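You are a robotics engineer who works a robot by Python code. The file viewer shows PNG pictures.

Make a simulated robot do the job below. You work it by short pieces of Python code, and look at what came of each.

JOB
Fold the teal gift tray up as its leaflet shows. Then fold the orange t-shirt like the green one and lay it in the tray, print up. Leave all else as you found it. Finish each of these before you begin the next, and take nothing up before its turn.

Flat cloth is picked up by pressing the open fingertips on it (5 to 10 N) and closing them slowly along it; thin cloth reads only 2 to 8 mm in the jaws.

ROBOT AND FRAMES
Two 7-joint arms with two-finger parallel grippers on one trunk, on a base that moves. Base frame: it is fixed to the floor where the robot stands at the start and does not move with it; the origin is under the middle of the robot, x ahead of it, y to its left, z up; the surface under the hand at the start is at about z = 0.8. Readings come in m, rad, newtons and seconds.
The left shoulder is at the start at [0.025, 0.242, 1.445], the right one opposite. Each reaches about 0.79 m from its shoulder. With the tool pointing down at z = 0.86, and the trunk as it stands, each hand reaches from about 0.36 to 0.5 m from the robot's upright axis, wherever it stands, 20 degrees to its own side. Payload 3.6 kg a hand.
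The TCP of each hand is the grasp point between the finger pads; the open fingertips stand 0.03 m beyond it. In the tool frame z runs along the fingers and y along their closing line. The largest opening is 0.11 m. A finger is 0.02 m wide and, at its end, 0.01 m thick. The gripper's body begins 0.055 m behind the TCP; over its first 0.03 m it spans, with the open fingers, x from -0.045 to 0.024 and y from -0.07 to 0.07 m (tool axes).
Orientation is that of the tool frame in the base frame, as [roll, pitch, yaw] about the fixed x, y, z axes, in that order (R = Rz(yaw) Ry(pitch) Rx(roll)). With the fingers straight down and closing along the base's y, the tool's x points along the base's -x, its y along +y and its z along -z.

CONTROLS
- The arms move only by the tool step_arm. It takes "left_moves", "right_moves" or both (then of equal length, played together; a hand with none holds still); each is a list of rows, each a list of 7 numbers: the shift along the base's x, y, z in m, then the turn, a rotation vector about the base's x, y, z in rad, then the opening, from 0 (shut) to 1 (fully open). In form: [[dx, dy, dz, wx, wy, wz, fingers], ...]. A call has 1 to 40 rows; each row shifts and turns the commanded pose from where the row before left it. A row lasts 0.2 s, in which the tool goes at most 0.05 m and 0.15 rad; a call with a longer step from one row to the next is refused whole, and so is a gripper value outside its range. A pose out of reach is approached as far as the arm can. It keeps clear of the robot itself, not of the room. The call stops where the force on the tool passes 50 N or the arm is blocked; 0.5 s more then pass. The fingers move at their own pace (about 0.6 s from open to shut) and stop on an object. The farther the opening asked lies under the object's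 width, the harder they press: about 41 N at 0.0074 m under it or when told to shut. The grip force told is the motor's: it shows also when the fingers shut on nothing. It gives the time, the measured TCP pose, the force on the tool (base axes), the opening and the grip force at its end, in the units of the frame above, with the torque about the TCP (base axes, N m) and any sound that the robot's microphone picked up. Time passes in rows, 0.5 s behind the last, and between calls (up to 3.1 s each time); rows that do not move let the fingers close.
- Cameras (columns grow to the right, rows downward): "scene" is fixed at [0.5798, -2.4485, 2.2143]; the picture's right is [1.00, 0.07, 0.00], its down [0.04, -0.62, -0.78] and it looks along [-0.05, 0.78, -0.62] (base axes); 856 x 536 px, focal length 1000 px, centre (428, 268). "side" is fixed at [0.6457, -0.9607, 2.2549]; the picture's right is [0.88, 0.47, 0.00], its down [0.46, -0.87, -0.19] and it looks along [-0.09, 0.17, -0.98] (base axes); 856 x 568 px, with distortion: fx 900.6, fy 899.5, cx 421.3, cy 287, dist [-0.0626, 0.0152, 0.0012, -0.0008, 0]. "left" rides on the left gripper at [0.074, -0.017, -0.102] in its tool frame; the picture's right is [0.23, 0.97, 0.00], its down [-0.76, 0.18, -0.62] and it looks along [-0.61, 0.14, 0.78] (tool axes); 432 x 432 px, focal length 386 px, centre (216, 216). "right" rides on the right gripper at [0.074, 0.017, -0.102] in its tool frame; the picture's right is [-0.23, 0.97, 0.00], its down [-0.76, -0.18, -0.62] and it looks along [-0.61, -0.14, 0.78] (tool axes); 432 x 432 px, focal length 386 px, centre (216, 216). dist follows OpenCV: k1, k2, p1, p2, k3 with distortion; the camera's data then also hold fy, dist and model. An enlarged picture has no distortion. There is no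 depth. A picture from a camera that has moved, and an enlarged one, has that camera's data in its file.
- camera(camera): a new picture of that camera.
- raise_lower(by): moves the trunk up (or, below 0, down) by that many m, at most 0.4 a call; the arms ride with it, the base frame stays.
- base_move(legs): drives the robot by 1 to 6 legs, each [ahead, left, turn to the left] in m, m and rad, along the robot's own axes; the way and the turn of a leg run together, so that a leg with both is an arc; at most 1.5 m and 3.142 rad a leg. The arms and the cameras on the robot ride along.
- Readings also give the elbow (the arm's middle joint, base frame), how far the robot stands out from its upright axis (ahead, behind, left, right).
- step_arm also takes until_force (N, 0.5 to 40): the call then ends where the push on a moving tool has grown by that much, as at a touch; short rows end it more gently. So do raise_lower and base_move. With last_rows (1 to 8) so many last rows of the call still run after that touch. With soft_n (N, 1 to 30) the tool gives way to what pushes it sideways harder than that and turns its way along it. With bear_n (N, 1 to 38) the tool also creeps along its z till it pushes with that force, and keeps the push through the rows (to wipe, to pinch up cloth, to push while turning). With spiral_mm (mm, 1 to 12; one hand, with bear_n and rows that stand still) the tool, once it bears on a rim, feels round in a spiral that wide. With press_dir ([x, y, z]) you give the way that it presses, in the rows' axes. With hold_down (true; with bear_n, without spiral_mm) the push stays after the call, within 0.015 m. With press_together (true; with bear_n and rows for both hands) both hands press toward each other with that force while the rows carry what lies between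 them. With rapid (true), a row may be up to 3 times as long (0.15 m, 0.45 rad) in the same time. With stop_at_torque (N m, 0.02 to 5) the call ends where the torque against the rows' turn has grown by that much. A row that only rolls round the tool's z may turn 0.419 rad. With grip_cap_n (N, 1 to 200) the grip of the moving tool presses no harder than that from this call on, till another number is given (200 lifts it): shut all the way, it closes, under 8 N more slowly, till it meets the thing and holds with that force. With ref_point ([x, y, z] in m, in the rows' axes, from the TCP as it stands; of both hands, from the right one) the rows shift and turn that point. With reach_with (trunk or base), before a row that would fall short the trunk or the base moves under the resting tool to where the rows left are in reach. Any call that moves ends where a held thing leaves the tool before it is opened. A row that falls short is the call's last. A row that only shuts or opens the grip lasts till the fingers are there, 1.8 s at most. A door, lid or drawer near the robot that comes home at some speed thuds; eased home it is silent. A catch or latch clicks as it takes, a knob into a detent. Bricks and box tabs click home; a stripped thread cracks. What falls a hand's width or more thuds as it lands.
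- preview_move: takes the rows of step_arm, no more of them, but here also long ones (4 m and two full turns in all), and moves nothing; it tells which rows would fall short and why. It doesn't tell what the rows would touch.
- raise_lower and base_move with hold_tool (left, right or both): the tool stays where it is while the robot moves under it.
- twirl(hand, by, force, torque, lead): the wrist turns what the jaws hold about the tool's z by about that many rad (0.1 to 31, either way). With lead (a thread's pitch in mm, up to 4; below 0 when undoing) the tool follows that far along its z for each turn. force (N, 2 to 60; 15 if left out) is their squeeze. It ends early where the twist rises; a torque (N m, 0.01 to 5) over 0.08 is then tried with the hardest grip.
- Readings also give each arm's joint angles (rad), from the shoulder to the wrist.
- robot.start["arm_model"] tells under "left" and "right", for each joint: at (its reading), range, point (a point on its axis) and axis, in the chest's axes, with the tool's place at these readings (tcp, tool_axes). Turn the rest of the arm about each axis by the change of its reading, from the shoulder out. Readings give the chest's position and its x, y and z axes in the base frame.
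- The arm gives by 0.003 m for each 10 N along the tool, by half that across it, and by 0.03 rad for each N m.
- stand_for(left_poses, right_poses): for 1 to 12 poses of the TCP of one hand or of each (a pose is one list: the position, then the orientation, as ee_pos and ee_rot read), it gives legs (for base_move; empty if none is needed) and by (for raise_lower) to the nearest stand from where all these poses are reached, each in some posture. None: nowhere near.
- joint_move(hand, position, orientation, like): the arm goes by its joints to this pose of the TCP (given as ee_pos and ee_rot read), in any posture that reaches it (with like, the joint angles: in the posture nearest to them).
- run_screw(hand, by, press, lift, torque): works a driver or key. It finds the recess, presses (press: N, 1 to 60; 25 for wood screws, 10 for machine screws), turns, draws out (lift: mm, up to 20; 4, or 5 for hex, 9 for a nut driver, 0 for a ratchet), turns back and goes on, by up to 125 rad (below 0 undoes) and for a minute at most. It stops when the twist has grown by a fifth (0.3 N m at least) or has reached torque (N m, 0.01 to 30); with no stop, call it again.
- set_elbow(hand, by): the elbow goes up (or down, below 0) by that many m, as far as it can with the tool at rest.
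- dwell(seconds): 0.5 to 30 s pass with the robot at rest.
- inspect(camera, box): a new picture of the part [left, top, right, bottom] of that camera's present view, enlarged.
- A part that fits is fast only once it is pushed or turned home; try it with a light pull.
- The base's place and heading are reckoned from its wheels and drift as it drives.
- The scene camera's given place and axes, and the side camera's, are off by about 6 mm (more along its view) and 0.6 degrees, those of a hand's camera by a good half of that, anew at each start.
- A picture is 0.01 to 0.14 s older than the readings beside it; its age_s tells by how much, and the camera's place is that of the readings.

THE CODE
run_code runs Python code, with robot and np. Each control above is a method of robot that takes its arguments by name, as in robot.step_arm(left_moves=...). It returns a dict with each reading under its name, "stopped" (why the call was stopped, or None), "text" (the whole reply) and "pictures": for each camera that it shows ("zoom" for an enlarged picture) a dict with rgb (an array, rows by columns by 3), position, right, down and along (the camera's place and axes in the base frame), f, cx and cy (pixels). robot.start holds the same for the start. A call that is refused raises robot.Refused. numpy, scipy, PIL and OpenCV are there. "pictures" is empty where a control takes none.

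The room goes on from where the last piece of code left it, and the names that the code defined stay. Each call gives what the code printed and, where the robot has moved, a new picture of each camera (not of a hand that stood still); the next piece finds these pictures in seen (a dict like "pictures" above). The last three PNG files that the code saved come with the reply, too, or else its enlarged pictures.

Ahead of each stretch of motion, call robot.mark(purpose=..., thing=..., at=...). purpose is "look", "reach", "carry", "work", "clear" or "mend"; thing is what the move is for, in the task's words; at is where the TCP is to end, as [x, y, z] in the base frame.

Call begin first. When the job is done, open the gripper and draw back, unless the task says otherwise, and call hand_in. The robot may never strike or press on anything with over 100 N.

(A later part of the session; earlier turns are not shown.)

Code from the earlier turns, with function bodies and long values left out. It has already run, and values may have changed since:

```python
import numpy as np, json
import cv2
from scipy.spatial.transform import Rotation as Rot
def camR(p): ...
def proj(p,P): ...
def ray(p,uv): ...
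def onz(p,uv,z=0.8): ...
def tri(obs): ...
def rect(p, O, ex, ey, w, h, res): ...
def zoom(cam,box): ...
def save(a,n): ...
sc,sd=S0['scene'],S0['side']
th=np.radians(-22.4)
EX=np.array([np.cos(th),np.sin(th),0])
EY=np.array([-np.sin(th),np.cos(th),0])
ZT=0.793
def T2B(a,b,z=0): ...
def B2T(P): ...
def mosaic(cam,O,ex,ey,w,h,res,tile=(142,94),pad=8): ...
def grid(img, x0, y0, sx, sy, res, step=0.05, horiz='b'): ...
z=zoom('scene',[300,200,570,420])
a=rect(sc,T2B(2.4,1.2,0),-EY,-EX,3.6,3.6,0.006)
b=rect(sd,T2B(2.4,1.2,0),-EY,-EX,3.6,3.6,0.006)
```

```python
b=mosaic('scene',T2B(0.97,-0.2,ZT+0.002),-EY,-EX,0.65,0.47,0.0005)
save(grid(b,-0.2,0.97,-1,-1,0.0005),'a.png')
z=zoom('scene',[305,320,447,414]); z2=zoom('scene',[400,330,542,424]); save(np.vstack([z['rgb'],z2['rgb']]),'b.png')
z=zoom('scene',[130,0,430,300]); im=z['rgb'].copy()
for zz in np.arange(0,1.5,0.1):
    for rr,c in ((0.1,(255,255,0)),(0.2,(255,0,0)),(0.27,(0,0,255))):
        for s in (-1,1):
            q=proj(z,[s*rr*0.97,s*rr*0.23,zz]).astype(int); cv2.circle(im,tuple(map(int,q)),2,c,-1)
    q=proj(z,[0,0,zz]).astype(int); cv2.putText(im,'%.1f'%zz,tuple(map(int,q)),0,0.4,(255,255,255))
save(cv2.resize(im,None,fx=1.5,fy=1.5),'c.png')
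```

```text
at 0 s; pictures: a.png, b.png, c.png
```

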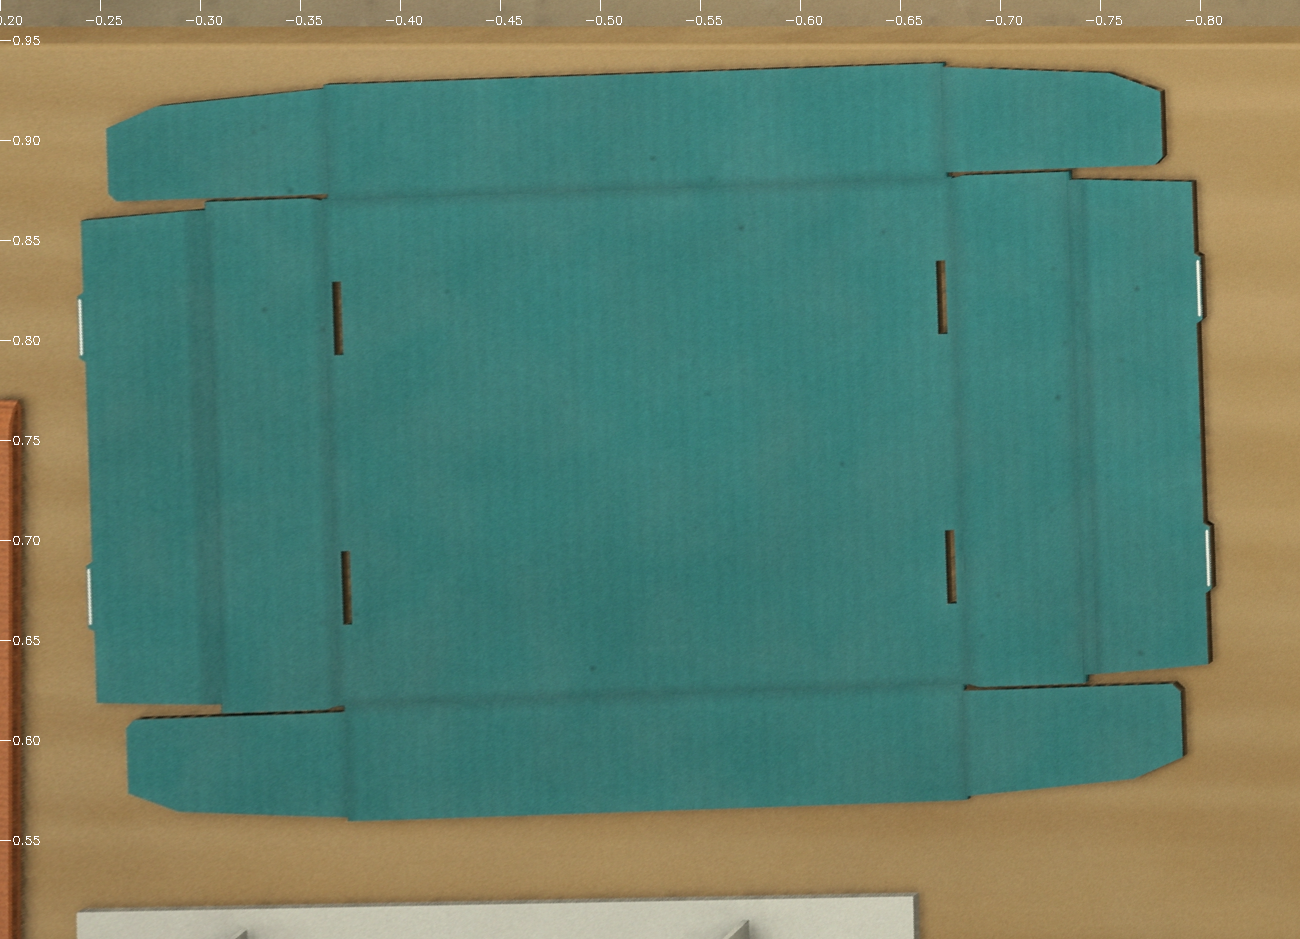

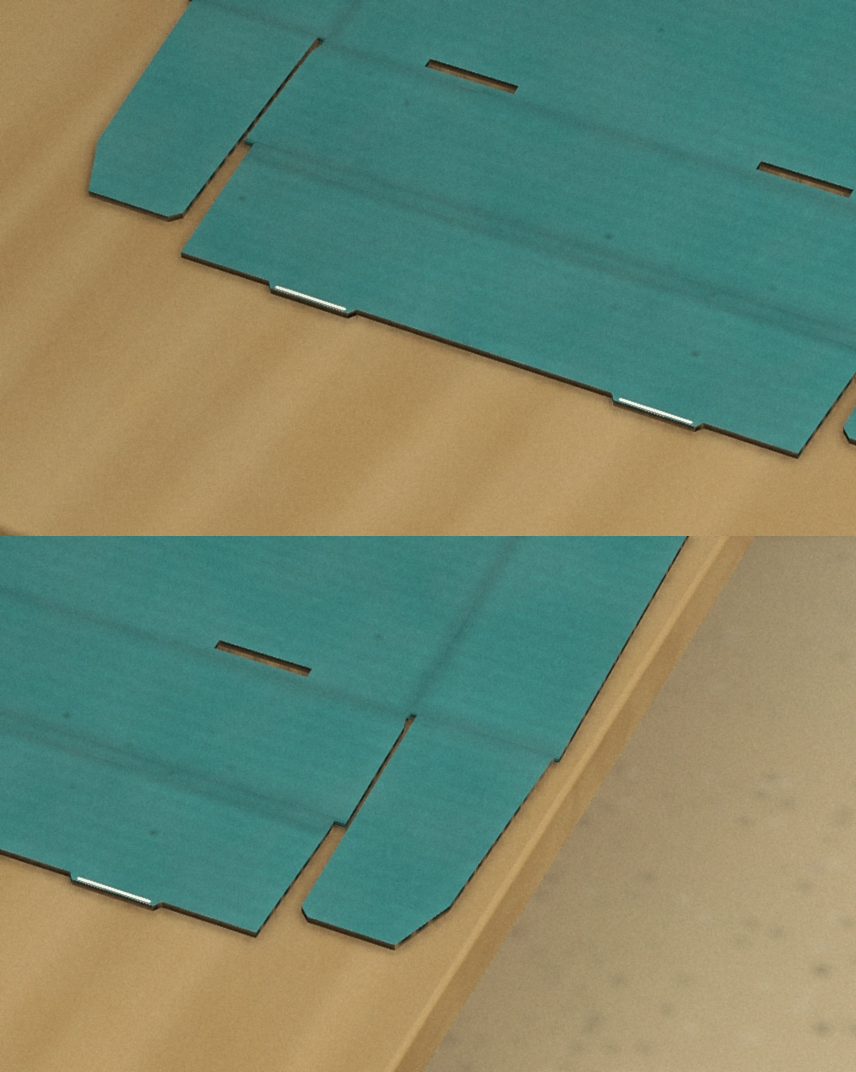

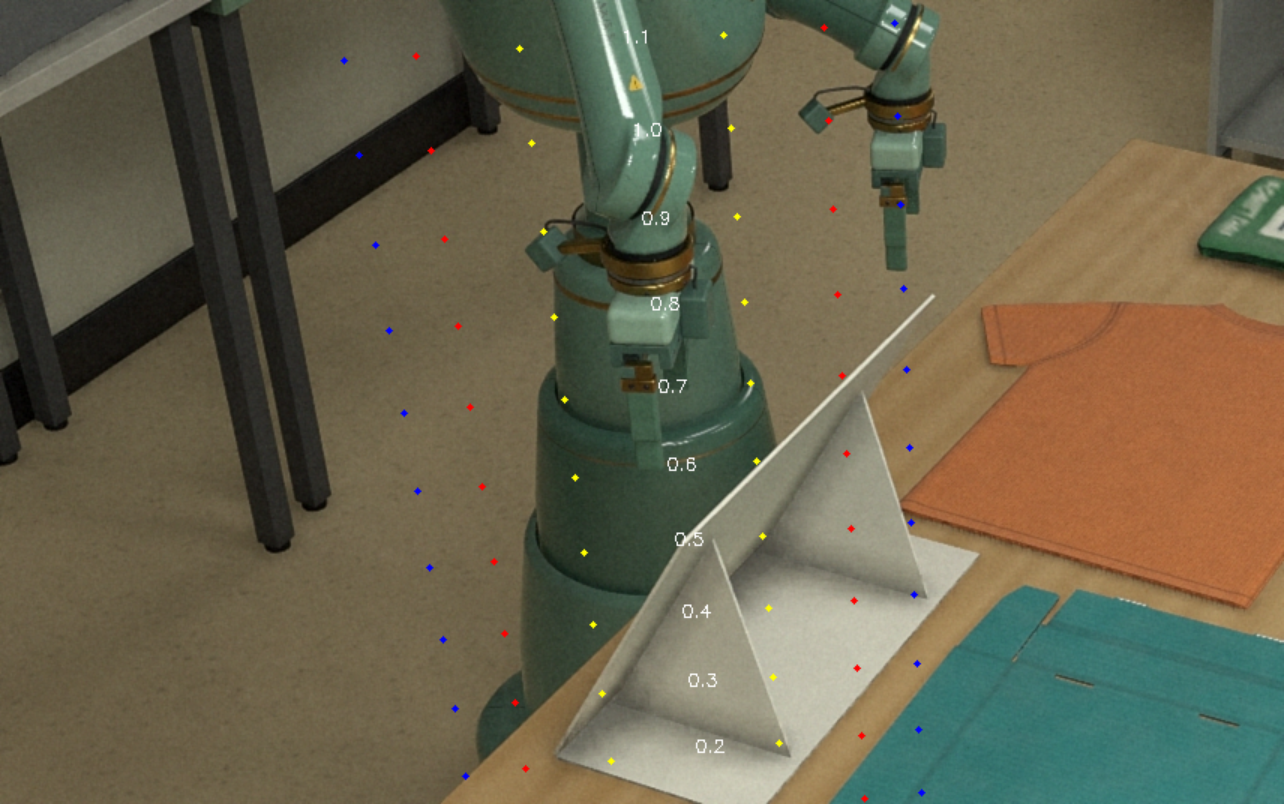

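```python
from scipy.optimize import least_squares
AM=robot.start['arm_model']
def fk(h,q,full=False):
    m=AM[h]; R=np.eye(3); t=np.zeros(3); pts=[]
    for i in range(7):
        p=np.array(m['point'][i]); a=np.array(m['axis'][i]); a=a/np.linalg.norm(a)
        pts.append(R@p+t)
        Ri=Rot.from_rotvec(a*(q[i]-m['at'][i])).as_matrix()
        t=R@(p-Ri@p)+t; R=R@Ri
    P=R@np.array(m['tcp'])+t; Rt=R@np.array(m['tool_axes']).T
    return (P,Rt,np.array(pts)) if full else (P,Rt)
def Rdown(yaw):  # yaw 0: nominal (tool x toward -X)
    return Rot.from_euler('z',yaw).as_matrix()@np.diag([-1.,1,-1])
def ik(h,P,R,q0,elb=None,w=0.002):
    lo,hi=np.array(AM[h]['range']).T
    def f(q):
        p,r,pts=fk(h,q,True)
        e=[p-P,0.3*Rot.from_matrix(r@R.T).as_rotvec(),w*(q-q0)*0.1]
        if elb is not None: e.append([0.02*(pts[3][2]-elb)])
        return np.concatenate(e)
    s=least_squares(f,np.clip(q0,lo+0.021,hi-0.021),bounds=(lo+0.02,hi-0.02))
    p,r,pts=fk(h,s.x,True)
    return s.x,np.linalg.norm(p-P),np.linalg.norm(Rot.from_matrix(r@R.T).as_rotvec()),pts
qL=np.array(robot.start['left_joint angles']); qR=np.array(robot.start['right_joint angles'])
print(fk('left',qL),fk('right',qR))
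for h,q in(('left',qL),('right',qR)):
    pts=fk(h,q,True)[2]; print(np.linalg.norm(pts[3]-pts[1]),np.linalg.norm(pts[5]-pts[3]))
for h,q,s in(('left',qL,1),('right',qR,-1)):
  for yaw in (0,np.pi/2,-np.pi/2):
    for X,Y in ((0.30,0.09),(0.43,0.1),(0.565,0.1),(0.43,0.25)):
        qq,e,er,pts=ik(h,np.array([X,s*Y,0.825-1.175]),Rdown(yaw),q,elb=-0.13)
        print(h,round(yaw,2),X,Y,qq.round(2),round(e,4),round(er,3),pts[3].round(2))
```

```text
(array([ 0.2829, -0.0273, -0.4997]), array([[-0.9999,  0.0067,  0.0127],
       [ 0.0068,  1.    ,  0.0026],
       [-0.0127,  0.0027, -0.9999]])) (array([ 0.1665, -0.6767, -0.3229]), array([[-1.    ,  0.001 ,  0.0091],
       [ 0.001 ,  1.    , -0.0001],
       [-0.0091, -0.    , -1.    ]]))
0.3133656153963384 0.2894332057496451
0.31336253777887324 0.28948813276828145
left 0 0.3 0.09 [ 1.09  0.54 -1.62  2.07  1.65 -1.84  2.14] 0.0 0.0 [ 0.27  0.38 -0.13]
left 0 0.43 0.1 [ 1.1   0.44 -1.43  1.59  1.72 -1.83  1.71] 0.0 0.0 [ 0.28  0.35 -0.13]
left 0 0.565 0.1 [ 1.08  0.   -0.88  0.67  1.35 -1.88  1.1 ] 0.0 0.0 [ 0.3   0.22 -0.13]
left 0 0.43 0.25 [ 0.95  0.79 -1.22  1.7   1.71 -1.83  1.41] 0.0 0.0 [ 0.22  0.45 -0.13]
left 1.57 0.3 0.09 [-0.05 -0.38 -0.29  2.07  0.84 -2.84  2.91] 0.009 0.028 [ 0.03  0.12 -0.29]
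left 1.57 0.43 0.1 [ 0.39 -0.38 -0.06  1.59  0.76 -2.67  2.74] 0.0 0.0 [ 0.16  0.12 -0.26]
left 1.57 0.565 0.1 [ 0.98 -0.38  0.39  0.67  0.1  -1.94  2.28] 0.0 0.0 [ 0.28  0.14 -0.14]
left 1.57 0.43 0.25 [ 0.48 -0.38  0.42  1.7   0.49 -2.59  2.14] 0.0 0.0 [ 0.18  0.14 -0.25]
left -1.57 0.3 0.09 [ 1.09  0.54 -1.62  2.07  1.65 -1.84  0.57] 0.0 0.0 [ 0.27  0.38 -0.13]
left -1.57 0.43 0.1 [ 1.1   0.44 -1.43  1.59  1.72 -1.83  0.14] 0.0 0.0 [ 0.28  0.35 -0.13]
left -1.57 0.565 0.1 [ 1.08  0.   -0.89  0.67  1.35 -1.87 -0.47] 0.0 0.0 [ 0.3   0.22 -0.13]
left -1.57 0.43 0.25 [ 0.94  0.79 -1.22  1.7   1.71 -1.83 -0.16] 0.0 0.0 [ 0.22  0.45 -0.13]
right 0 0.3 0.09 [-1.13  2.55  0.66  2.32  1.6  -0.85  1.86] 0.0952 0.132 [ 0.27 -0.4   0.09]
right 0 0.43 0.1 [-1.13  2.55  0.38  1.82 -0.53  0.43  2.98] 0.1204 0.473 [ 0.27 -0.41  0.09]
right 0 0.565 0.1 [-1.13  2.55  0.51  1.57 -0.73  0.69  2.98] 0.1731 0.438 [ 0.27 -0.4   0.09]
right 0 0.43 0.25 [-1.13  2.55  0.25  1.66 -0.69  0.59  2.98] 0.0582 0.266 [ 0.27 -0.41  0.09]
right 1.57 0.3 0.09 [-1.13  2.55  0.66  2.32 -1.99  0.85  2.98] 0.0952 0.131 [ 0.27 -0.4   0.09]
right 1.57 0.43 0.1 [-1.13  2.55  0.68  2.02 -1.71  0.83  2.6 ] 0.1129 0.158 [ 0.27 -0.4   0.09]
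right 1.57 0.565 0.1 [-1.13  2.55  0.7   1.77 -1.53  0.81  2.3 ] 0.1669 0.235 [ 0.27 -0.4   0.09]
right 1.57 0.43 0.25 [-1.13  2.55  0.45  1.85 -1.54  0.73  2.32] 0.0388 0.05 [ 0.27 -0.41  0.09]
right -1.57 0.3 0.09 [-1.13  2.55  0.62  2.18  1.89 -0.75  2.98] 0.096 0.218 [ 0.27 -0.4   0.09]
right -1.57 0.43 0.1 [-1.13  2.55  0.68  2.    1.89 -0.82  2.98] 0.1128 0.16 [ 0.27 -0.4   0.09]
right -1.57 0.565 0.1 [-1.13  2.55  0.7   1.77  2.04 -0.81  2.73] 0.1669 0.235 [ 0.27 -0.4   0.09]
right -1.57 0.43 0.25 [-1.13  2.55  0.45  1.85  1.98 -0.73  2.7 ] 0.0388 0.05 [ 0.27 -0.41  0.09]
at 0 s; pictures: none, as the robot has not moved
```

```python
rng=np.random.default_rng(0)
def sols(h,P,R,elb,n=25):
    lo,hi=np.array(AM[h]['range']).T; out=[]
    for i in range(n):
        q,e,er,pts=ik(h,P,R,rng.uniform(lo,hi),elb=elb)
        if e<1e-3 and er<1e-2 and abs(pts[3][2]-elb)<0.02 and not any(np.abs(q-o[0]).max()<0.2 for o in out): out.append((q,pts[3]))
    return out
for h,s in(('left',1),('right',-1)):
  for yaw in (0,np.pi/2,-np.pi/2):
    for q,e in sols(h,np.array([0.43,s*0.1,-0.35]),Rdown(yaw),-0.13): print(h,round(yaw,2),q.round(2),e.round(2))
```

```text
left 0 [ 1.1   0.44 -1.44  1.59 -2.56  1.82 -2.58] [ 0.28  0.35 -0.13]
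left 0 [ 1.1   0.44 -1.43  1.59  1.72 -1.82  1.71] [ 0.28  0.35 -0.13]
left 1.57 [ 1.1   0.44 -1.43  1.59 -2.57  1.83 -1.02] [ 0.28  0.35 -0.13]
left -1.57 [ 1.09  0.44 -1.42  1.59  1.72 -1.84  0.14] [ 0.28  0.35 -0.13]
left -1.57 [ 1.11  0.44 -1.44  1.59 -2.56  1.81  2.14] [ 0.28  0.35 -0.13]
right 0 [ 1.11  0.44 -1.45  1.59 -2.55  1.81 -2.57] [ 0.29 -0.35 -0.13]
right 0 [ 1.1   0.44 -1.44  1.59  1.72 -1.82  1.7 ] [ 0.28 -0.35 -0.13]
right 1.57 [ 1.1   0.44 -1.44  1.59  1.72 -1.82  0.13] [ 0.28 -0.35 -0.13]
right 1.57 [ 1.1   0.44 -1.43  1.59 -2.57  1.82  2.13] [ 0.28 -0.35 -0.13]
right -1.57 [ 1.11  0.44 -1.44  1.59 -2.56  1.81 -1.  ] [ 0.28 -0.35 -0.13]
at 0 s; pictures: none, as the robot has not moved
```

```python
ST=dict(robot.start)
def upd(r,show=True):
    for k,v in r.items():
        if k not in('pictures',): ST[k]=v
    if show: print(r['text'])
    return r
def baseT():
    x,y,h=ST['robot x, y, heading']; p=B2T([x,y,0]); return np.array([p[0],p[1],h-th])
def legs_to(wps,start=None):
    cur=baseT() if start is None else np.array(start); L=[]
    for a,b,hd in wps:
        hd=np.radians(hd); d=np.array([a,b])-cur[:2]; c,s=np.cos(cur[2]),np.sin(cur[2])
        d=np.array([c*d[0]+s*d[1],-s*d[0]+c*d[1]]); t=(hd-cur[2]+np.pi)%(2*np.pi)-np.pi
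        V=np.eye(2) if abs(t)<1e-6 else np.array([[np.sin(t),-(1-np.cos(t))],[1-np.cos(t),np.sin(t)]])/t
        u=np.linalg.solve(V,d); L.append([float(u[0]),float(u[1]),float(t)]); cur=np.array([a,b,hd])
    return L
def trace(L,n=8):
    cur=baseT().copy(); out=[]
    for l in L:
        for i in range(n*10):
            c,s=np.cos(cur[2]+l[2]/n/20),np.sin(cur[2]+l[2]/n/20); cur+=np.array([c*l[0]-s*l[1],s*l[0]+c*l[1],l[2]])/n/10
            if i%10==9: out.append(cur.copy())
    return np.array(out)
L=legs_to([(-0.15,-0.50,-20)]); print(L)
for c in trace(L):
    R2=np.array([[np.cos(c[2]),-np.sin(c[2])],[np.sin(c[2]),np.cos(c[2])]])
    print(c.round(2),(c[:2]+R2@[0.167,-0.68]).round(2),(c[:2]+R2@[0.281,-0.03]).round(2))
robot.mark(purpose='reach',thing='teal gift tray',at=[float(v) for v in T2B(0.77,-0.62,0.83)])
r=upd(robot.base_move(legs=L)); print(baseT())
```

```text
[[-0.16260324357229095, -0.5103652238167075, -0.7410196028455958]]
[ 0.   -0.06  0.3 ] [ 0.36 -0.67] [ 0.28 -0.01]
[-0.   -0.13  0.21] [ 0.3  -0.76] [ 0.28 -0.1 ]
[-0.01 -0.2   0.11] [ 0.23 -0.85] [ 0.27 -0.2 ]
[-0.03 -0.26  0.02] [ 0.15 -0.94] [ 0.25 -0.29]
[-0.05 -0.33 -0.07] [ 0.07 -1.02] [ 0.23 -0.38]
[-0.08 -0.39 -0.16] [-0.02 -1.09] [ 0.19 -0.46]
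[-0.11 -0.45 -0.26] [-0.12 -1.15] [ 0.15 -0.55]
[-0.15 -0.5  -0.35] [-0.23 -1.2 ] [ 0.1  -0.62]
clock: 5.7
left_ee_pos: [-0.1238, -0.6089, 0.9414]
left_ee_rot: [3.134, -0.002, 2.41]
left_ft_force: [0.1, -0.2, 0.0]
left_ft_torque: [0.03, 0.02, 0.0]
left_grip_width: 0.1101
left_grip_force: 0.0
left_joint angles: [0.279, -0.014, -1.012, 1.457, 0.866, -1.977, 1.649]
left_elbow: [-0.0851, -0.323, 1.1479]
right_ee_pos: [-0.6396, -1.0202, 1.1187]
right_ee_rot: [3.14, -0.004, 2.417]
right_ft_force: [-0.1, 0.1, 0.0]
right_ft_torque: [0.0, -0.01, -0.01]
right_grip_width: 0.1101
right_grip_force: 0.2
right_joint angles: [-0.384, 2.03, -0.944, 1.508, -0.511, 0.604, 1.997]
right_elbow: [-0.604, -0.8582, 1.5459]
trunk travel left (down, up): [-0.558, 0.205]
robot x, y, heading: [-0.3187, -0.4024, -0.726]
stands out: [0.34, 0.31, 0.3, 0.75]
chest position: [-0.3134, -0.4056, 1.4446]
chest axes: [[0.7494, -0.662, -0.0131], [0.662, 0.7495, 0.0004], [0.0095, -0.009, 0.9999]]
[-0.1413 -0.4935 -0.335 ]
at 6 s; pictures: scene, right, left, side
```

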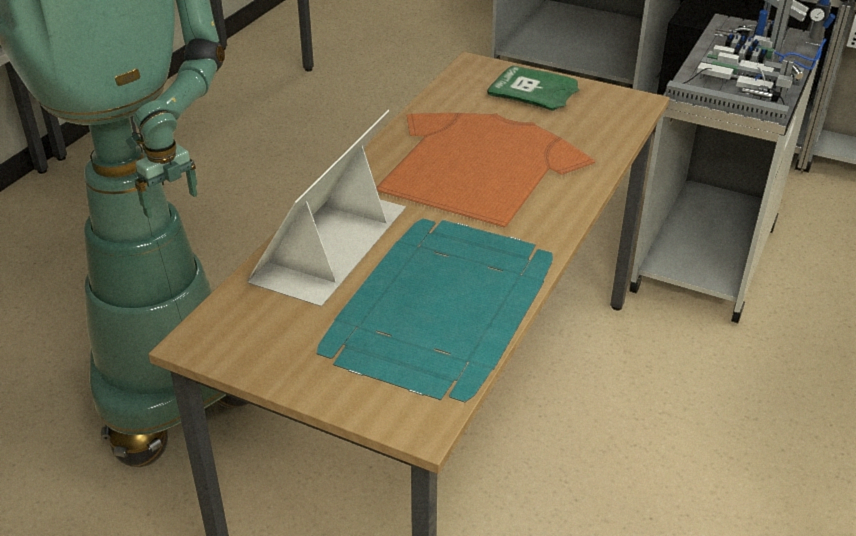

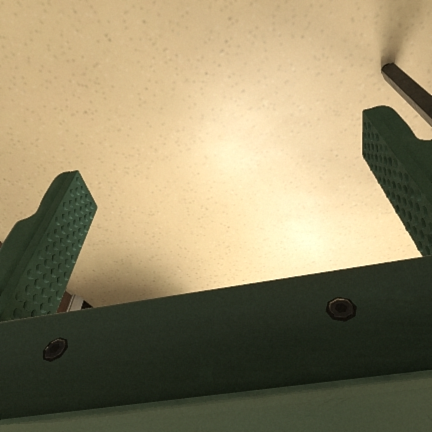

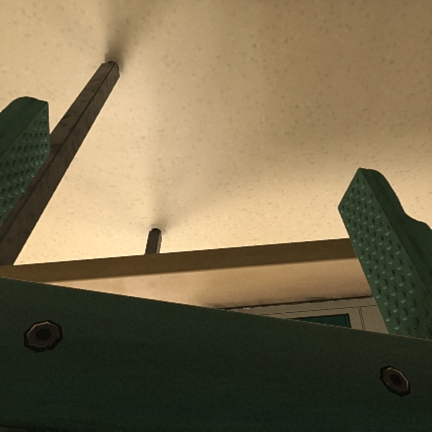

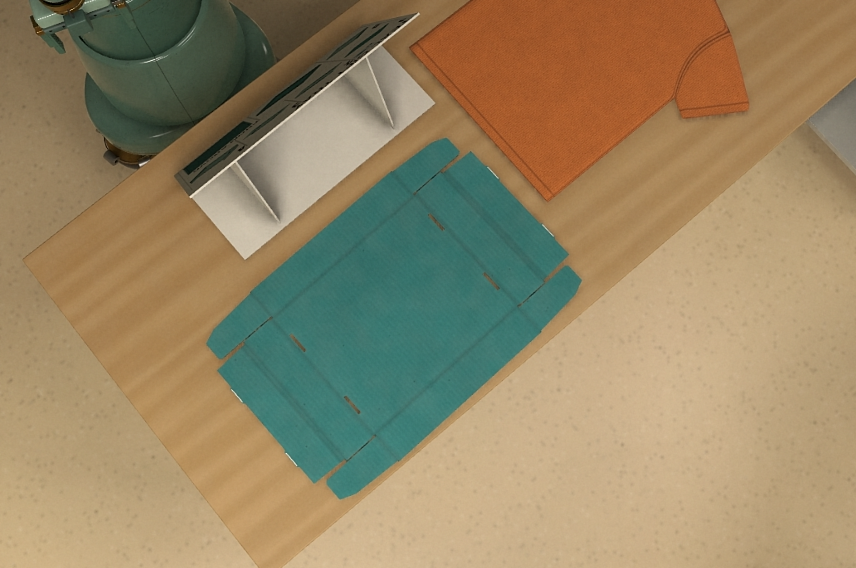

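```python
def floormap(ps):
    ims=[]
    for p in ps:
        O=T2B(2.4,0.6,0); u,v=np.meshgrid(np.arange(600)*0.006,np.arange(600)*0.006)
        P=O-u[...,None]*EY-v[...,None]*EX
        a=rect(p,O,-EY,-EX,3.6001,3.6001,0.006); a[((P-p['position'])@p['along'])<0.05]=0
        c=[(0.287,-0.948),(0.947,-0.948),(0.947,0.596),(0.287,0.596)]
        cv2.polylines(a,[np.array([[(0.6-b)/0.006,(2.4-x)/0.006] for x,b in c]).astype(np.int32)],True,(255,0,0),1)
        ims.append(grid(a,0.6,2.4,-1,-1,0.006,0.5))
    return np.hstack(ims)
save(floormap([seen['right'],seen['left']]),'a.png')
z=zoom('right',[0,230,160,390]); save(z['rgb'],'b.png')
print(B2T(onz(seen['right'],(70,292),0)),B2T(onz(seen['right'],(95,308),0)),B2T(onz(seen['right'],(2,245),0)),B2T(onz(seen['right'],(387,68),0)))
z=zoom('scene',[0,0,300,480]); save(z['rgb'],'c.png')
```

```text
[ 0.5705 -2.499   0.    ] [ 0.7234 -2.4818  0.    ] [ 0.1956 -2.5227  0.    ] [ 0.3393 -0.9031 -0.    ]
at 6 s; pictures: a.png, b.png, c.png
```

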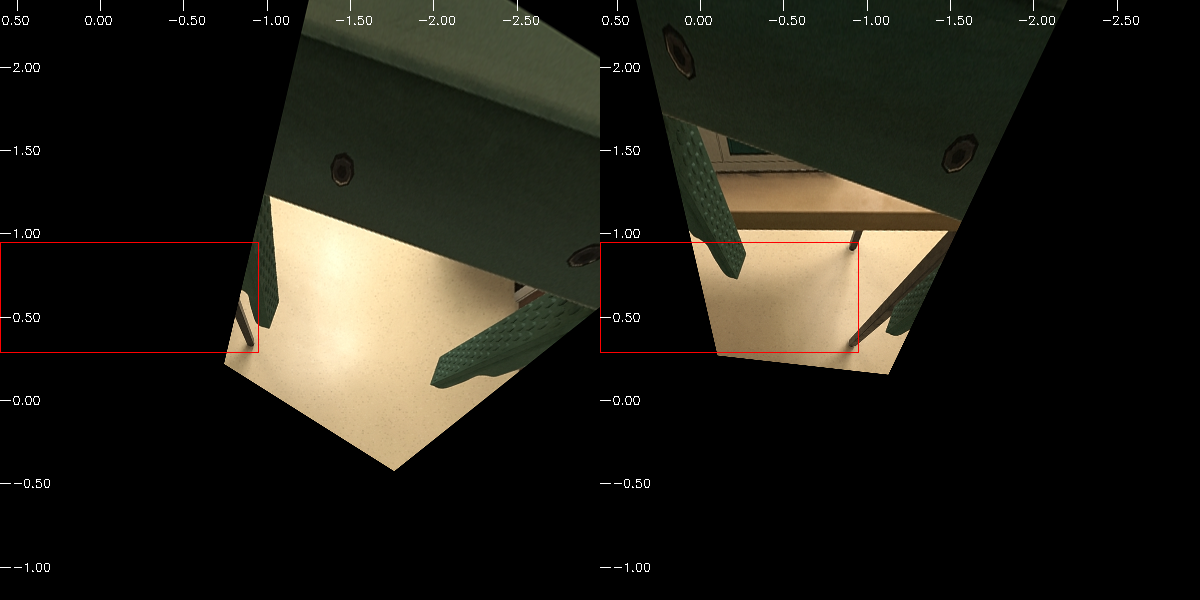

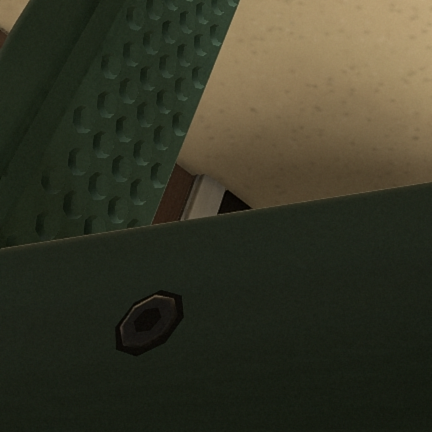

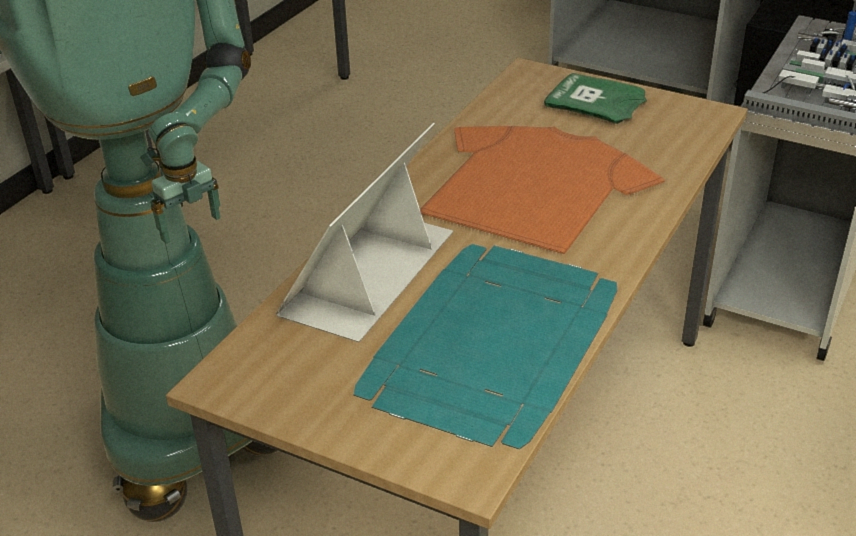

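```python
a=zoom('right',[10,160,130,280])['rgb']; b=zoom('right',[330,90,432,192])['rgb']
c=zoom('left',[0,80,110,190])['rgb']; d=zoom('left',[325,155,432,262])['rgb']
im=np.vstack([np.hstack([a,b]),np.hstack([c,d])]); save((255*(im/255.)**0.55).astype(np.uint8),'a.png')
z=zoom('scene',[100,130,243,220]); save((255*(z['rgb']/255.)**0.7).astype(np.uint8),'b.png')
```

```text
at 6 s; pictures: a.png, b.png
```

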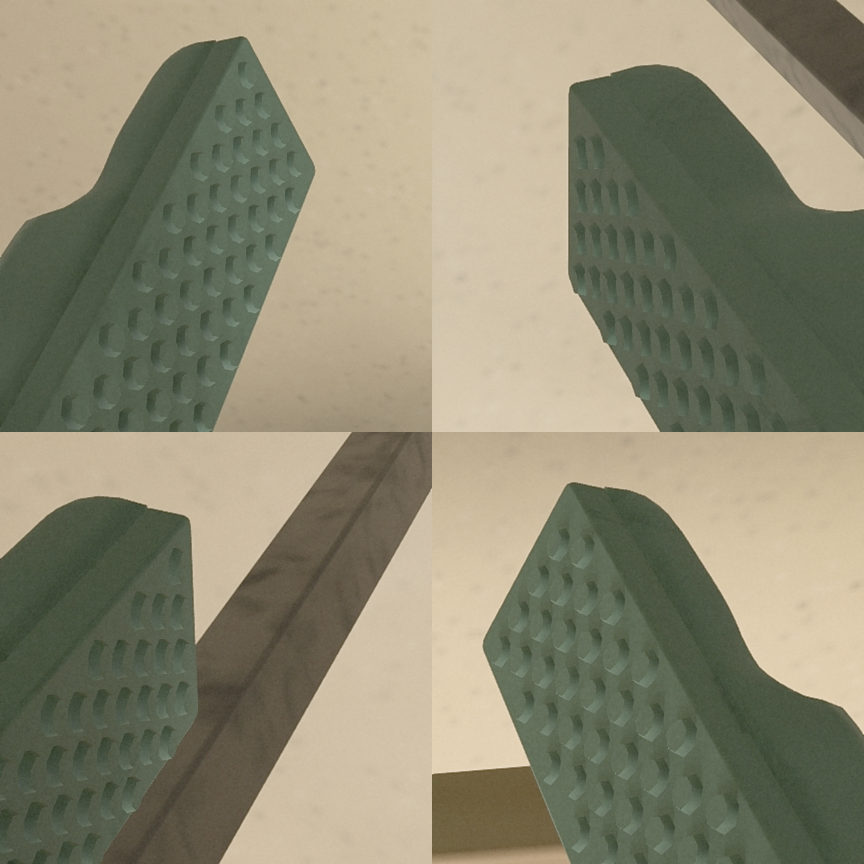

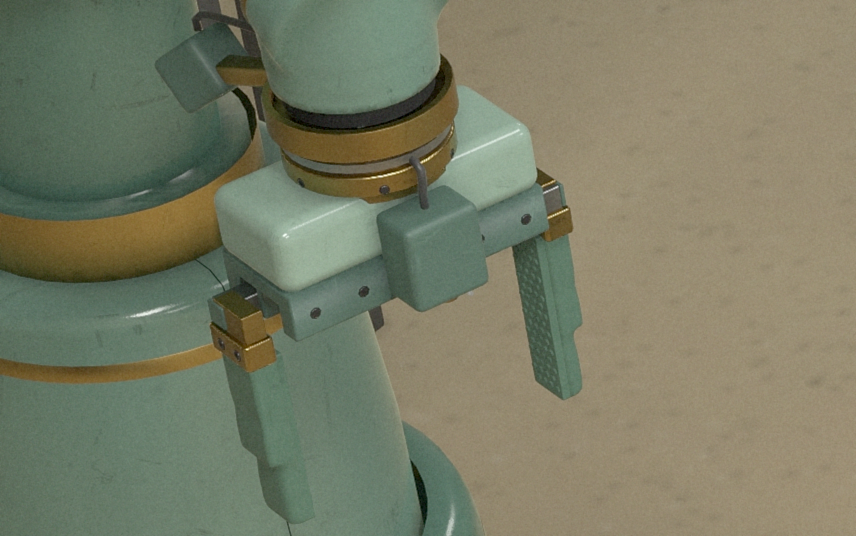

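```python
def Rz(t): return Rot.from_euler('z',t).as_matrix()
def pose(h): return np.array(ST[h+'_ee_pos'],float),Rot.from_euler('xyz',ST[h+'_ee_rot']).as_matrix()
def R2B(P):
    x,y,h=ST['robot x, y, heading']; return Rz(h)@np.asarray(P,float)+[x,y,0]
def B2R(P):
    x,y,h=ST['robot x, y, heading']; return Rz(-h)@(np.asarray(P,float)-[x,y,0])
def hd(): return ST['robot x, y, heading'][2]
def eul(R): return [float(v) for v in Rot.from_matrix(R).as_euler('xyz')]
def fl(v): return [float(x) for x in v]
def opening(h): return float(np.clip(ST[h+'_grip_width']/0.11,0,1))
def line(P0,R0,g0,P1,R1,g1,step=0.04,rstep=0.13,n=None):
    rv=Rot.from_matrix(R1@R0.T).as_rotvec()
    if n is None: n=max(1,int(np.ceil(np.linalg.norm(P1-P0)/step)),int(np.ceil(np.linalg.norm(rv)/rstep)))
    return [(P0+(P1-P0)*i/n,Rot.from_rotvec(rv*i/n).as_matrix()@R0,g0+(g1-g0)*i/n) for i in range(1,n+1)]
def rows(P0,R0,seq):
    out=[]
    for P,R,g in seq:
        out.append(fl(P-P0)+fl(Rot.from_matrix(R@R0.T).as_rotvec())+[float(np.clip(g,0,1))]); P0,R0=P,R
    return out
qg,e,er,pts=ik('right',np.array([0.33,-0.15,-0.275]),Rdown(np.pi/2),np.array([0.9,0.45,-1.4,1.9,1.7,-1.8,0.3]),elb=-0.15); print(qg,e,er,pts[3])
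Pg=R2B([0.335,-0.15,1.17]); Rg=Rz(hd())@Rdown(np.pi/2)
robot.mark(purpose='reach',thing='teal gift tray',at=fl(Pg))
P0,R0=pose('left'); Pl=R2B([0.40,0.14,1.17])
lm=rows(P0,R0,line(P0,R0,1,Pl,Rz(hd())@Rdown(0),1))
print(robot.preview_move(left_moves=lm)['text'])
r=upd(robot.step_arm(left_moves=lm),False); print(r['stopped'],ST['left_joint angles'])
r=upd(robot.joint_move(hand='right',position=fl(Pg),orientation=eul(Rg),like=fl(qg)))
```

```text
[ 0.9105  0.6722 -1.1245  2.1612  2.0011 -2.3261  0.6024] 3.0089462112940135e-07 6.451907805243706e-07 [ 0.2332 -0.4151 -0.1494]
every row is in reach
None [0.894, 0.517, -0.983, 1.902, 2.009, -2.464, 2.068]
clock: 11.4
left_ee_pos: [0.0737, -0.5635, 1.1698]
left_ee_rot: [-3.138, 0.0, 2.416]
left_ft_force: [0.1, -0.2, 0.0]
left_ft_torque: [0.02, 0.01, 0.0]
left_grip_width: 0.1101
left_grip_force: 0.0
left_joint angles: [0.895, 0.515, -0.983, 1.901, 2.012, -2.47, 2.072]
left_elbow: [0.122, -0.2902, 1.2761]
right_ee_pos: [-0.1669, -0.7376, 1.1692]
right_ee_rot: [3.142, 0.0, -2.295]
right_ft_force: [-0.1, 0.0, 0.0]
right_ft_torque: [0.0, 0.0, 0.0]
right_grip_width: 0.1101
right_grip_force: 0.0
right_joint angles: [0.958, 0.693, -1.162, 2.171, 1.991, -2.278, 0.586]
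right_elbow: [-0.4152, -0.876, 1.3031]
trunk travel left (down, up): [-0.558, 0.205]
robot x, y, heading: [-0.3185, -0.4023, -0.724]
stands out: [0.46, 0.31, 0.45, 0.49]
chest position: [-0.3123, -0.4059, 1.4441]
chest axes: [[0.7496, -0.6618, -0.0138], [0.6619, 0.7496, 0.0001], [0.0103, -0.0092, 0.9999]]
at 11 s; pictures: scene, right, left, side
```

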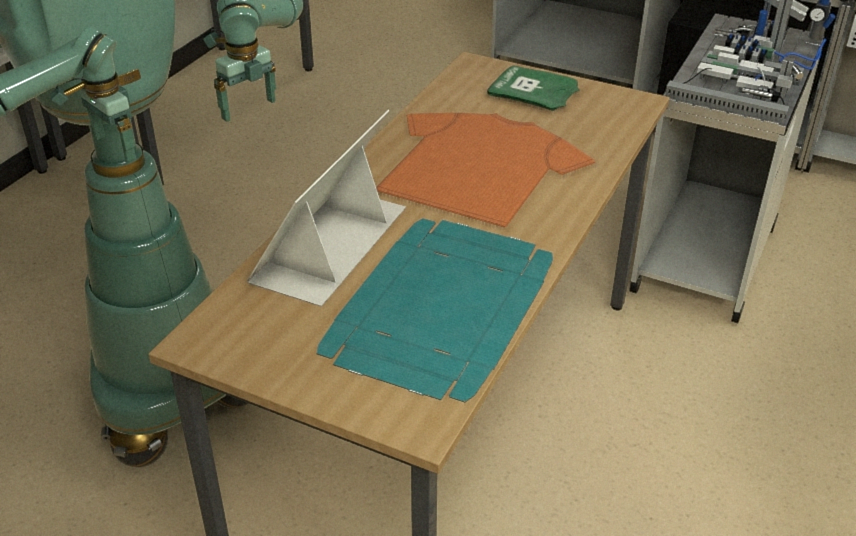

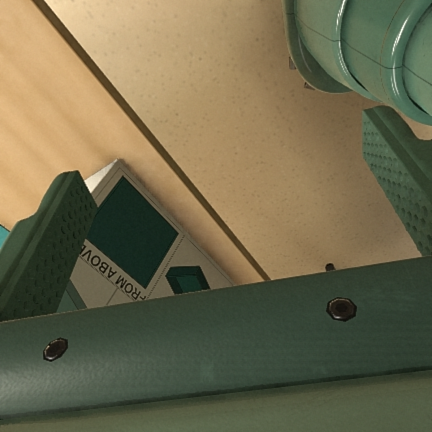

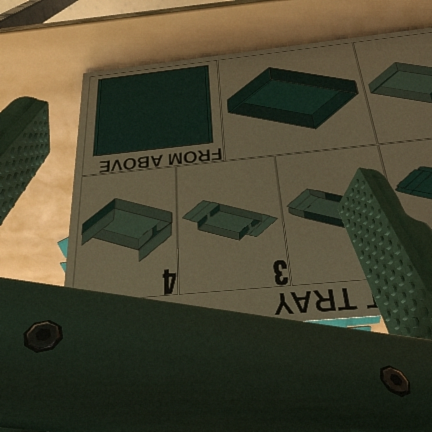

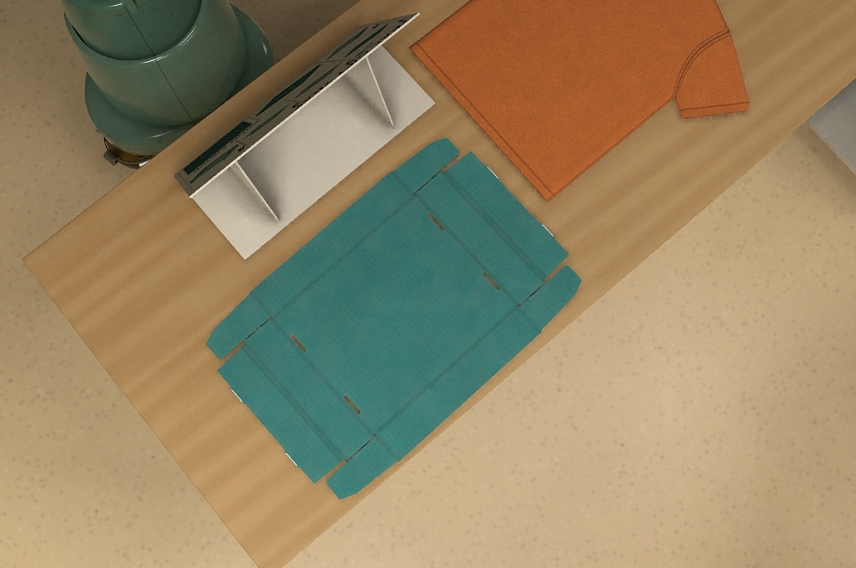

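```python
L=legs_to([(-0.10,-1.08,-12),(0.25,-1.41,0),(0.72,-1.42,14)]); print(L)
print(min(np.hypot(c[0]-0.335,c[1]+0.9) for c in trace(L)))
robot.mark(purpose='reach',thing='teal gift tray',at=fl(T2B(0.77,-0.62,0.83)))
r=upd(robot.base_move(legs=L)); print(baseT())
p=robot.camera(camera='left')['pictures']['left']; p2=robot.camera(camera='right')['pictures']['right']
save(floormap([p,p2]),'a.png')
```

```text
[[0.19697344688458002, -0.5545583660404401, 0.12360673731395044], [0.38327718970737235, -0.2921409179106958, 0.2094395102393194], [0.4664374928686384, -0.06737152863199718, 0.24434609527920603]]
0.44138203961883427
clock: 24.8
left_ee_pos: [0.5164, -1.5139, 1.1701]
left_ee_rot: [-3.138, 0.0, 2.966]
left_ft_force: [0.2, -0.3, -0.1]
left_ft_torque: [0.03, 0.03, 0.0]
left_grip_width: 0.1101
left_grip_force: 0.1
left_joint angles: [0.895, 0.515, -0.983, 1.901, 2.012, -2.47, 2.072]
left_elbow: [0.4149, -1.2551, 1.2762]
right_ee_pos: [0.4021, -1.7883, 1.1697]
right_ee_rot: [-3.141, 0.002, -1.747]
right_ft_force: [0.0, 0.2, 0.3]
right_ft_torque: [-0.04, 0.01, 0.0]
right_grip_width: 0.1101
right_grip_force: 0.1
right_joint angles: [0.958, 0.695, -1.162, 2.173, 1.991, -2.276, 0.588]
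right_elbow: [0.2639, -2.0361, 1.3031]
trunk travel left (down, up): [-0.557, 0.206]
robot x, y, heading: [0.1006, -1.5776, -0.172]
stands out: [0.46, 0.32, 0.45, 0.49]
chest position: [0.1052, -1.5818, 1.4438]
chest axes: [[0.9851, -0.1714, -0.0136], [0.1714, 0.9852, 0.0003], [0.0134, -0.0026, 0.9999]]
[ 0.6942 -1.4202  0.219 ]
at 25 s; pictures: scene, right, left, side, a.png
```

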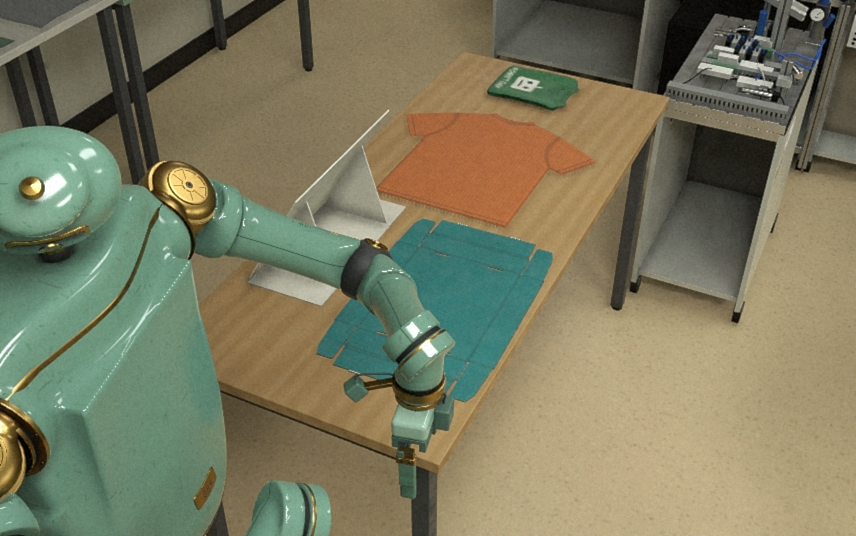

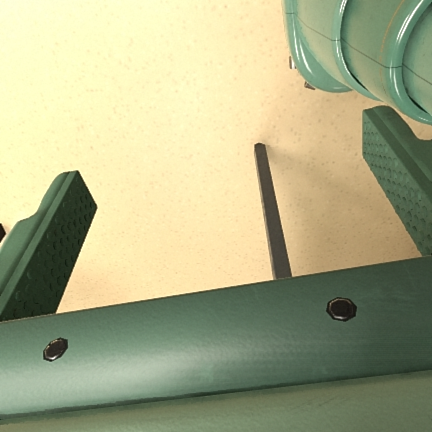

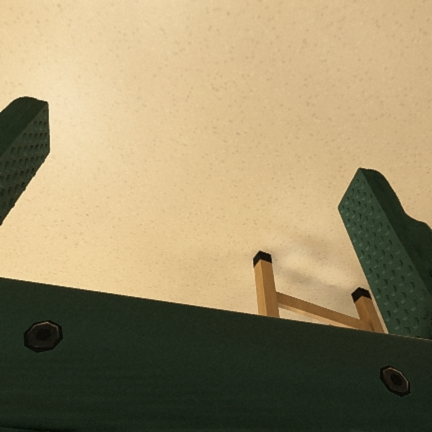

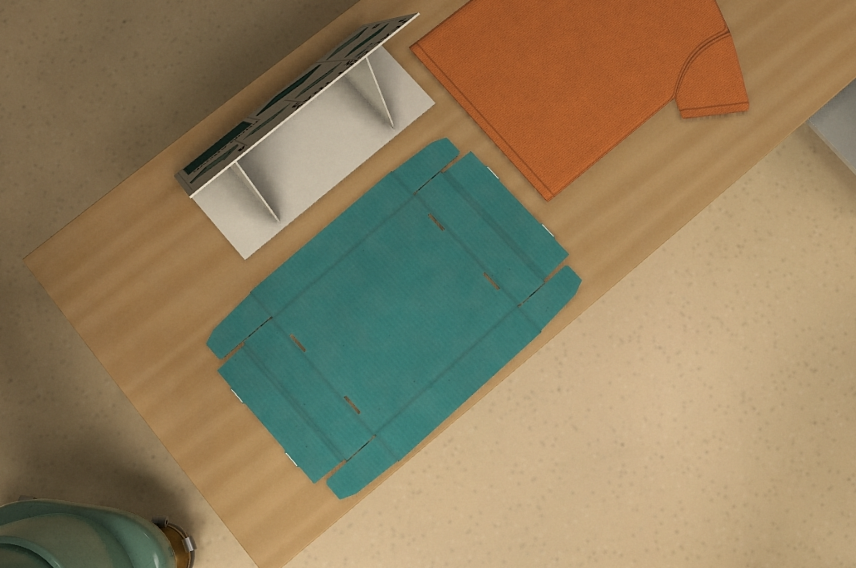

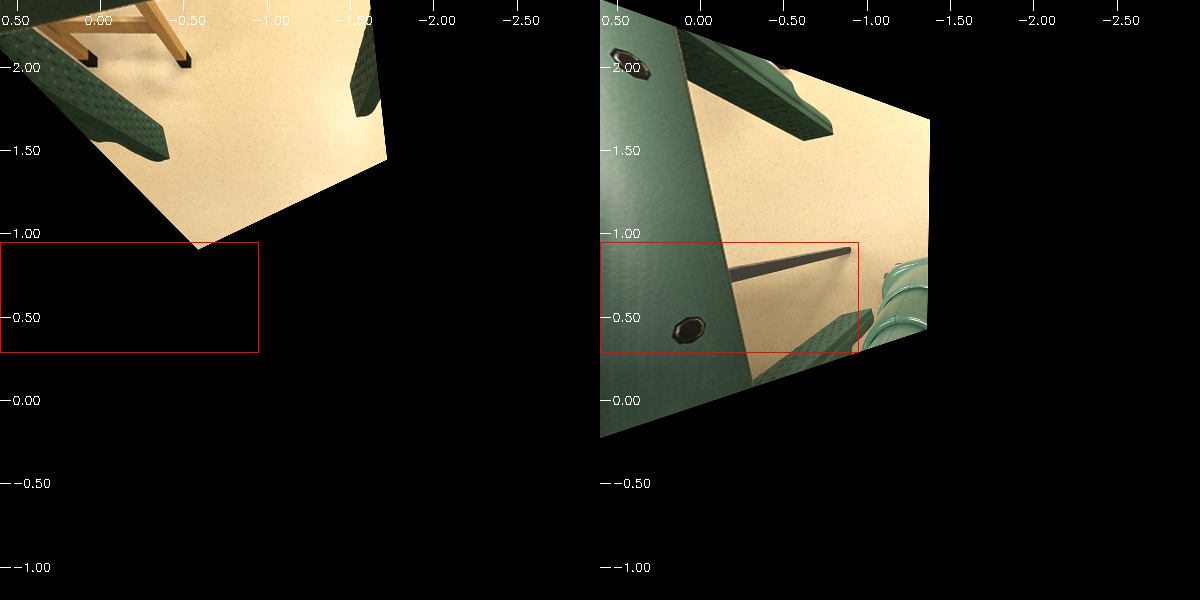

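```python
r=upd(robot.raise_lower(by=-0.27))
```

```text
clock: 28.6
left_ee_pos: [0.5164, -1.5134, 0.9004]
left_ee_rot: [-3.14, 0.0, 2.969]
left_ft_force: [0.3, -0.3, 0.2]
left_ft_torque: [0.04, 0.04, 0.0]
left_grip_width: 0.1101
left_grip_force: 0.1
left_joint angles: [1.524, 0.691, -1.613, 2.112, 1.915, -1.817, 2.002]
left_elbow: [0.4972, -1.225, 1.1159]
right_ee_pos: [0.4018, -1.7884, 0.9002]
right_ee_rot: [-3.14, 0.0, -1.747]
right_ft_force: [0.1, -0.2, -0.2]
right_ft_torque: [0.01, 0.02, -0.01]
right_grip_width: 0.1101
right_grip_force: 0.0
right_joint angles: [1.478, 0.784, -1.625, 2.367, 1.869, -1.864, 0.618]
right_elbow: [0.3302, -2.068, 1.1091]
trunk travel left (down, up): [-0.287, 0.476]
robot x, y, heading: [0.1005, -1.5776, -0.172]
stands out: [0.46, 0.32, 0.48, 0.5]
chest position: [0.1569, -1.5902, 1.1735]
chest axes: [[0.9725, -0.1692, -0.1598], [0.1714, 0.9852, 0.0], [0.1575, -0.0274, 0.9871]]
at 29 s; pictures: scene, right, left, side
```

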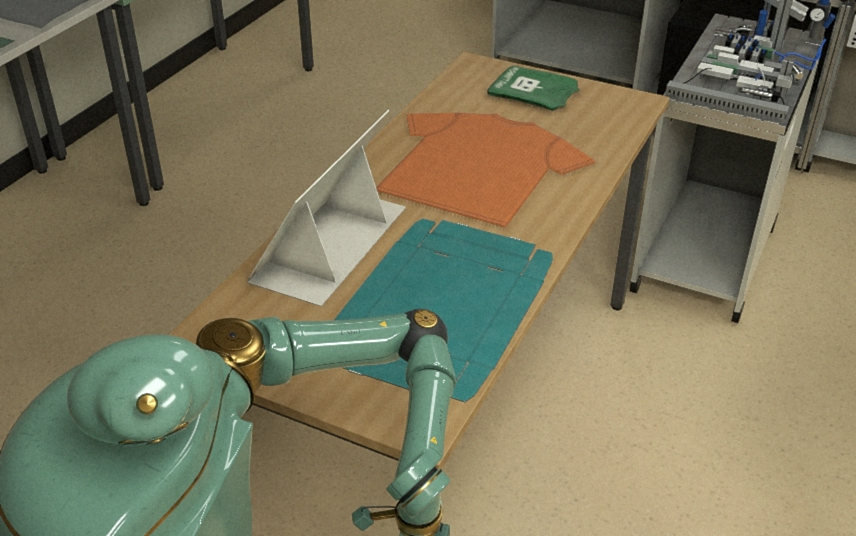

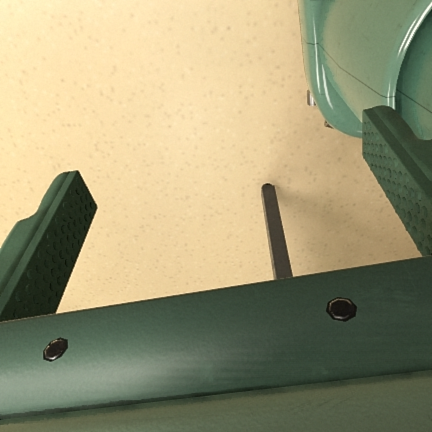

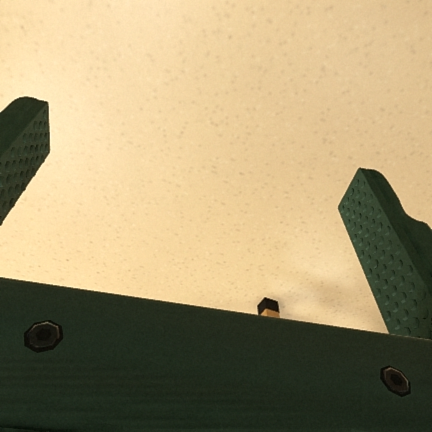

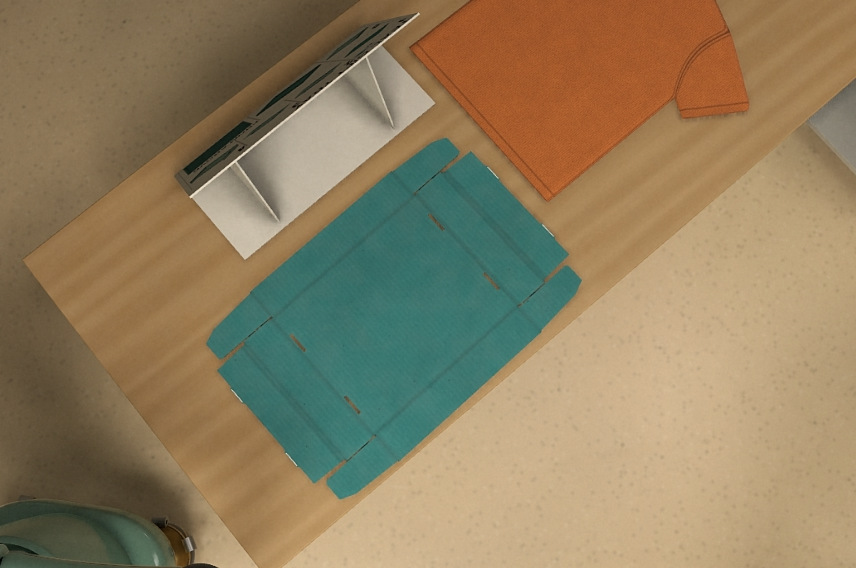

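```python
L=legs_to([(1.15,-1.33,62),(1.37,-0.95,130),(1.24,-0.555,180)]); print(L)
tr=trace(L); print(min(np.hypot(c[0]-0.9,c[1]+0.9) for c in tr), tr[:,0].max())
robot.mark(purpose='reach',thing='teal gift tray',at=fl(T2B(0.77,-0.62,0.83)))
r=upd(robot.base_move(legs=L)); print(baseT())
```

```text
[[0.4307060770662971, -0.2107514255556193, 0.8631503837897547], [0.37664102653152587, -0.2743351423597617, 1.186823891356144], [0.29399456006720254, -0.3128852769328082, 0.8726646259971647]]
0.4726558820905934 1.373426461533061
clock: 42.6
left_ee_pos: [0.5174, -0.9688, 0.8997]
left_ee_rot: [-3.14, -0.002, -0.421]
left_ft_force: [-0.2, 0.5, 0.0]
left_ft_torque: [-0.07, -0.03, 0.0]
left_grip_width: 0.1101
left_grip_force: 0.2
left_joint angles: [1.522, 0.689, -1.611, 2.11, 1.913, -1.817, 2.0]
left_elbow: [0.466, -1.254, 1.1161]
right_ee_pos: [0.6954, -0.7309, 0.8994]
right_ee_rot: [3.142, 0.002, 1.147]
right_ft_force: [0.2, -0.1, 0.1]
right_ft_torque: [0.02, 0.02, 0.0]
right_grip_width: 0.1101
right_grip_force: 0.0
right_joint angles: [1.477, 0.78, -1.625, 2.363, 1.869, -1.864, 0.618]
right_elbow: [0.8331, -0.4771, 1.1079]
trunk travel left (down, up): [-0.287, 0.476]
robot x, y, heading: [0.9354, -1.0056, 2.724]
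stands out: [0.46, 0.31, 0.48, 0.5]
chest position: [0.8848, -0.982, 1.1735]
chest axes: [[-0.9016, 0.4018, -0.1603], [-0.4072, -0.9134, 0.0005], [-0.1462, 0.0657, 0.9871]]
cut short: leg 2
[ 1.248  -0.5733  3.115 ]
at 43 s; pictures: scene, right, left, side
```

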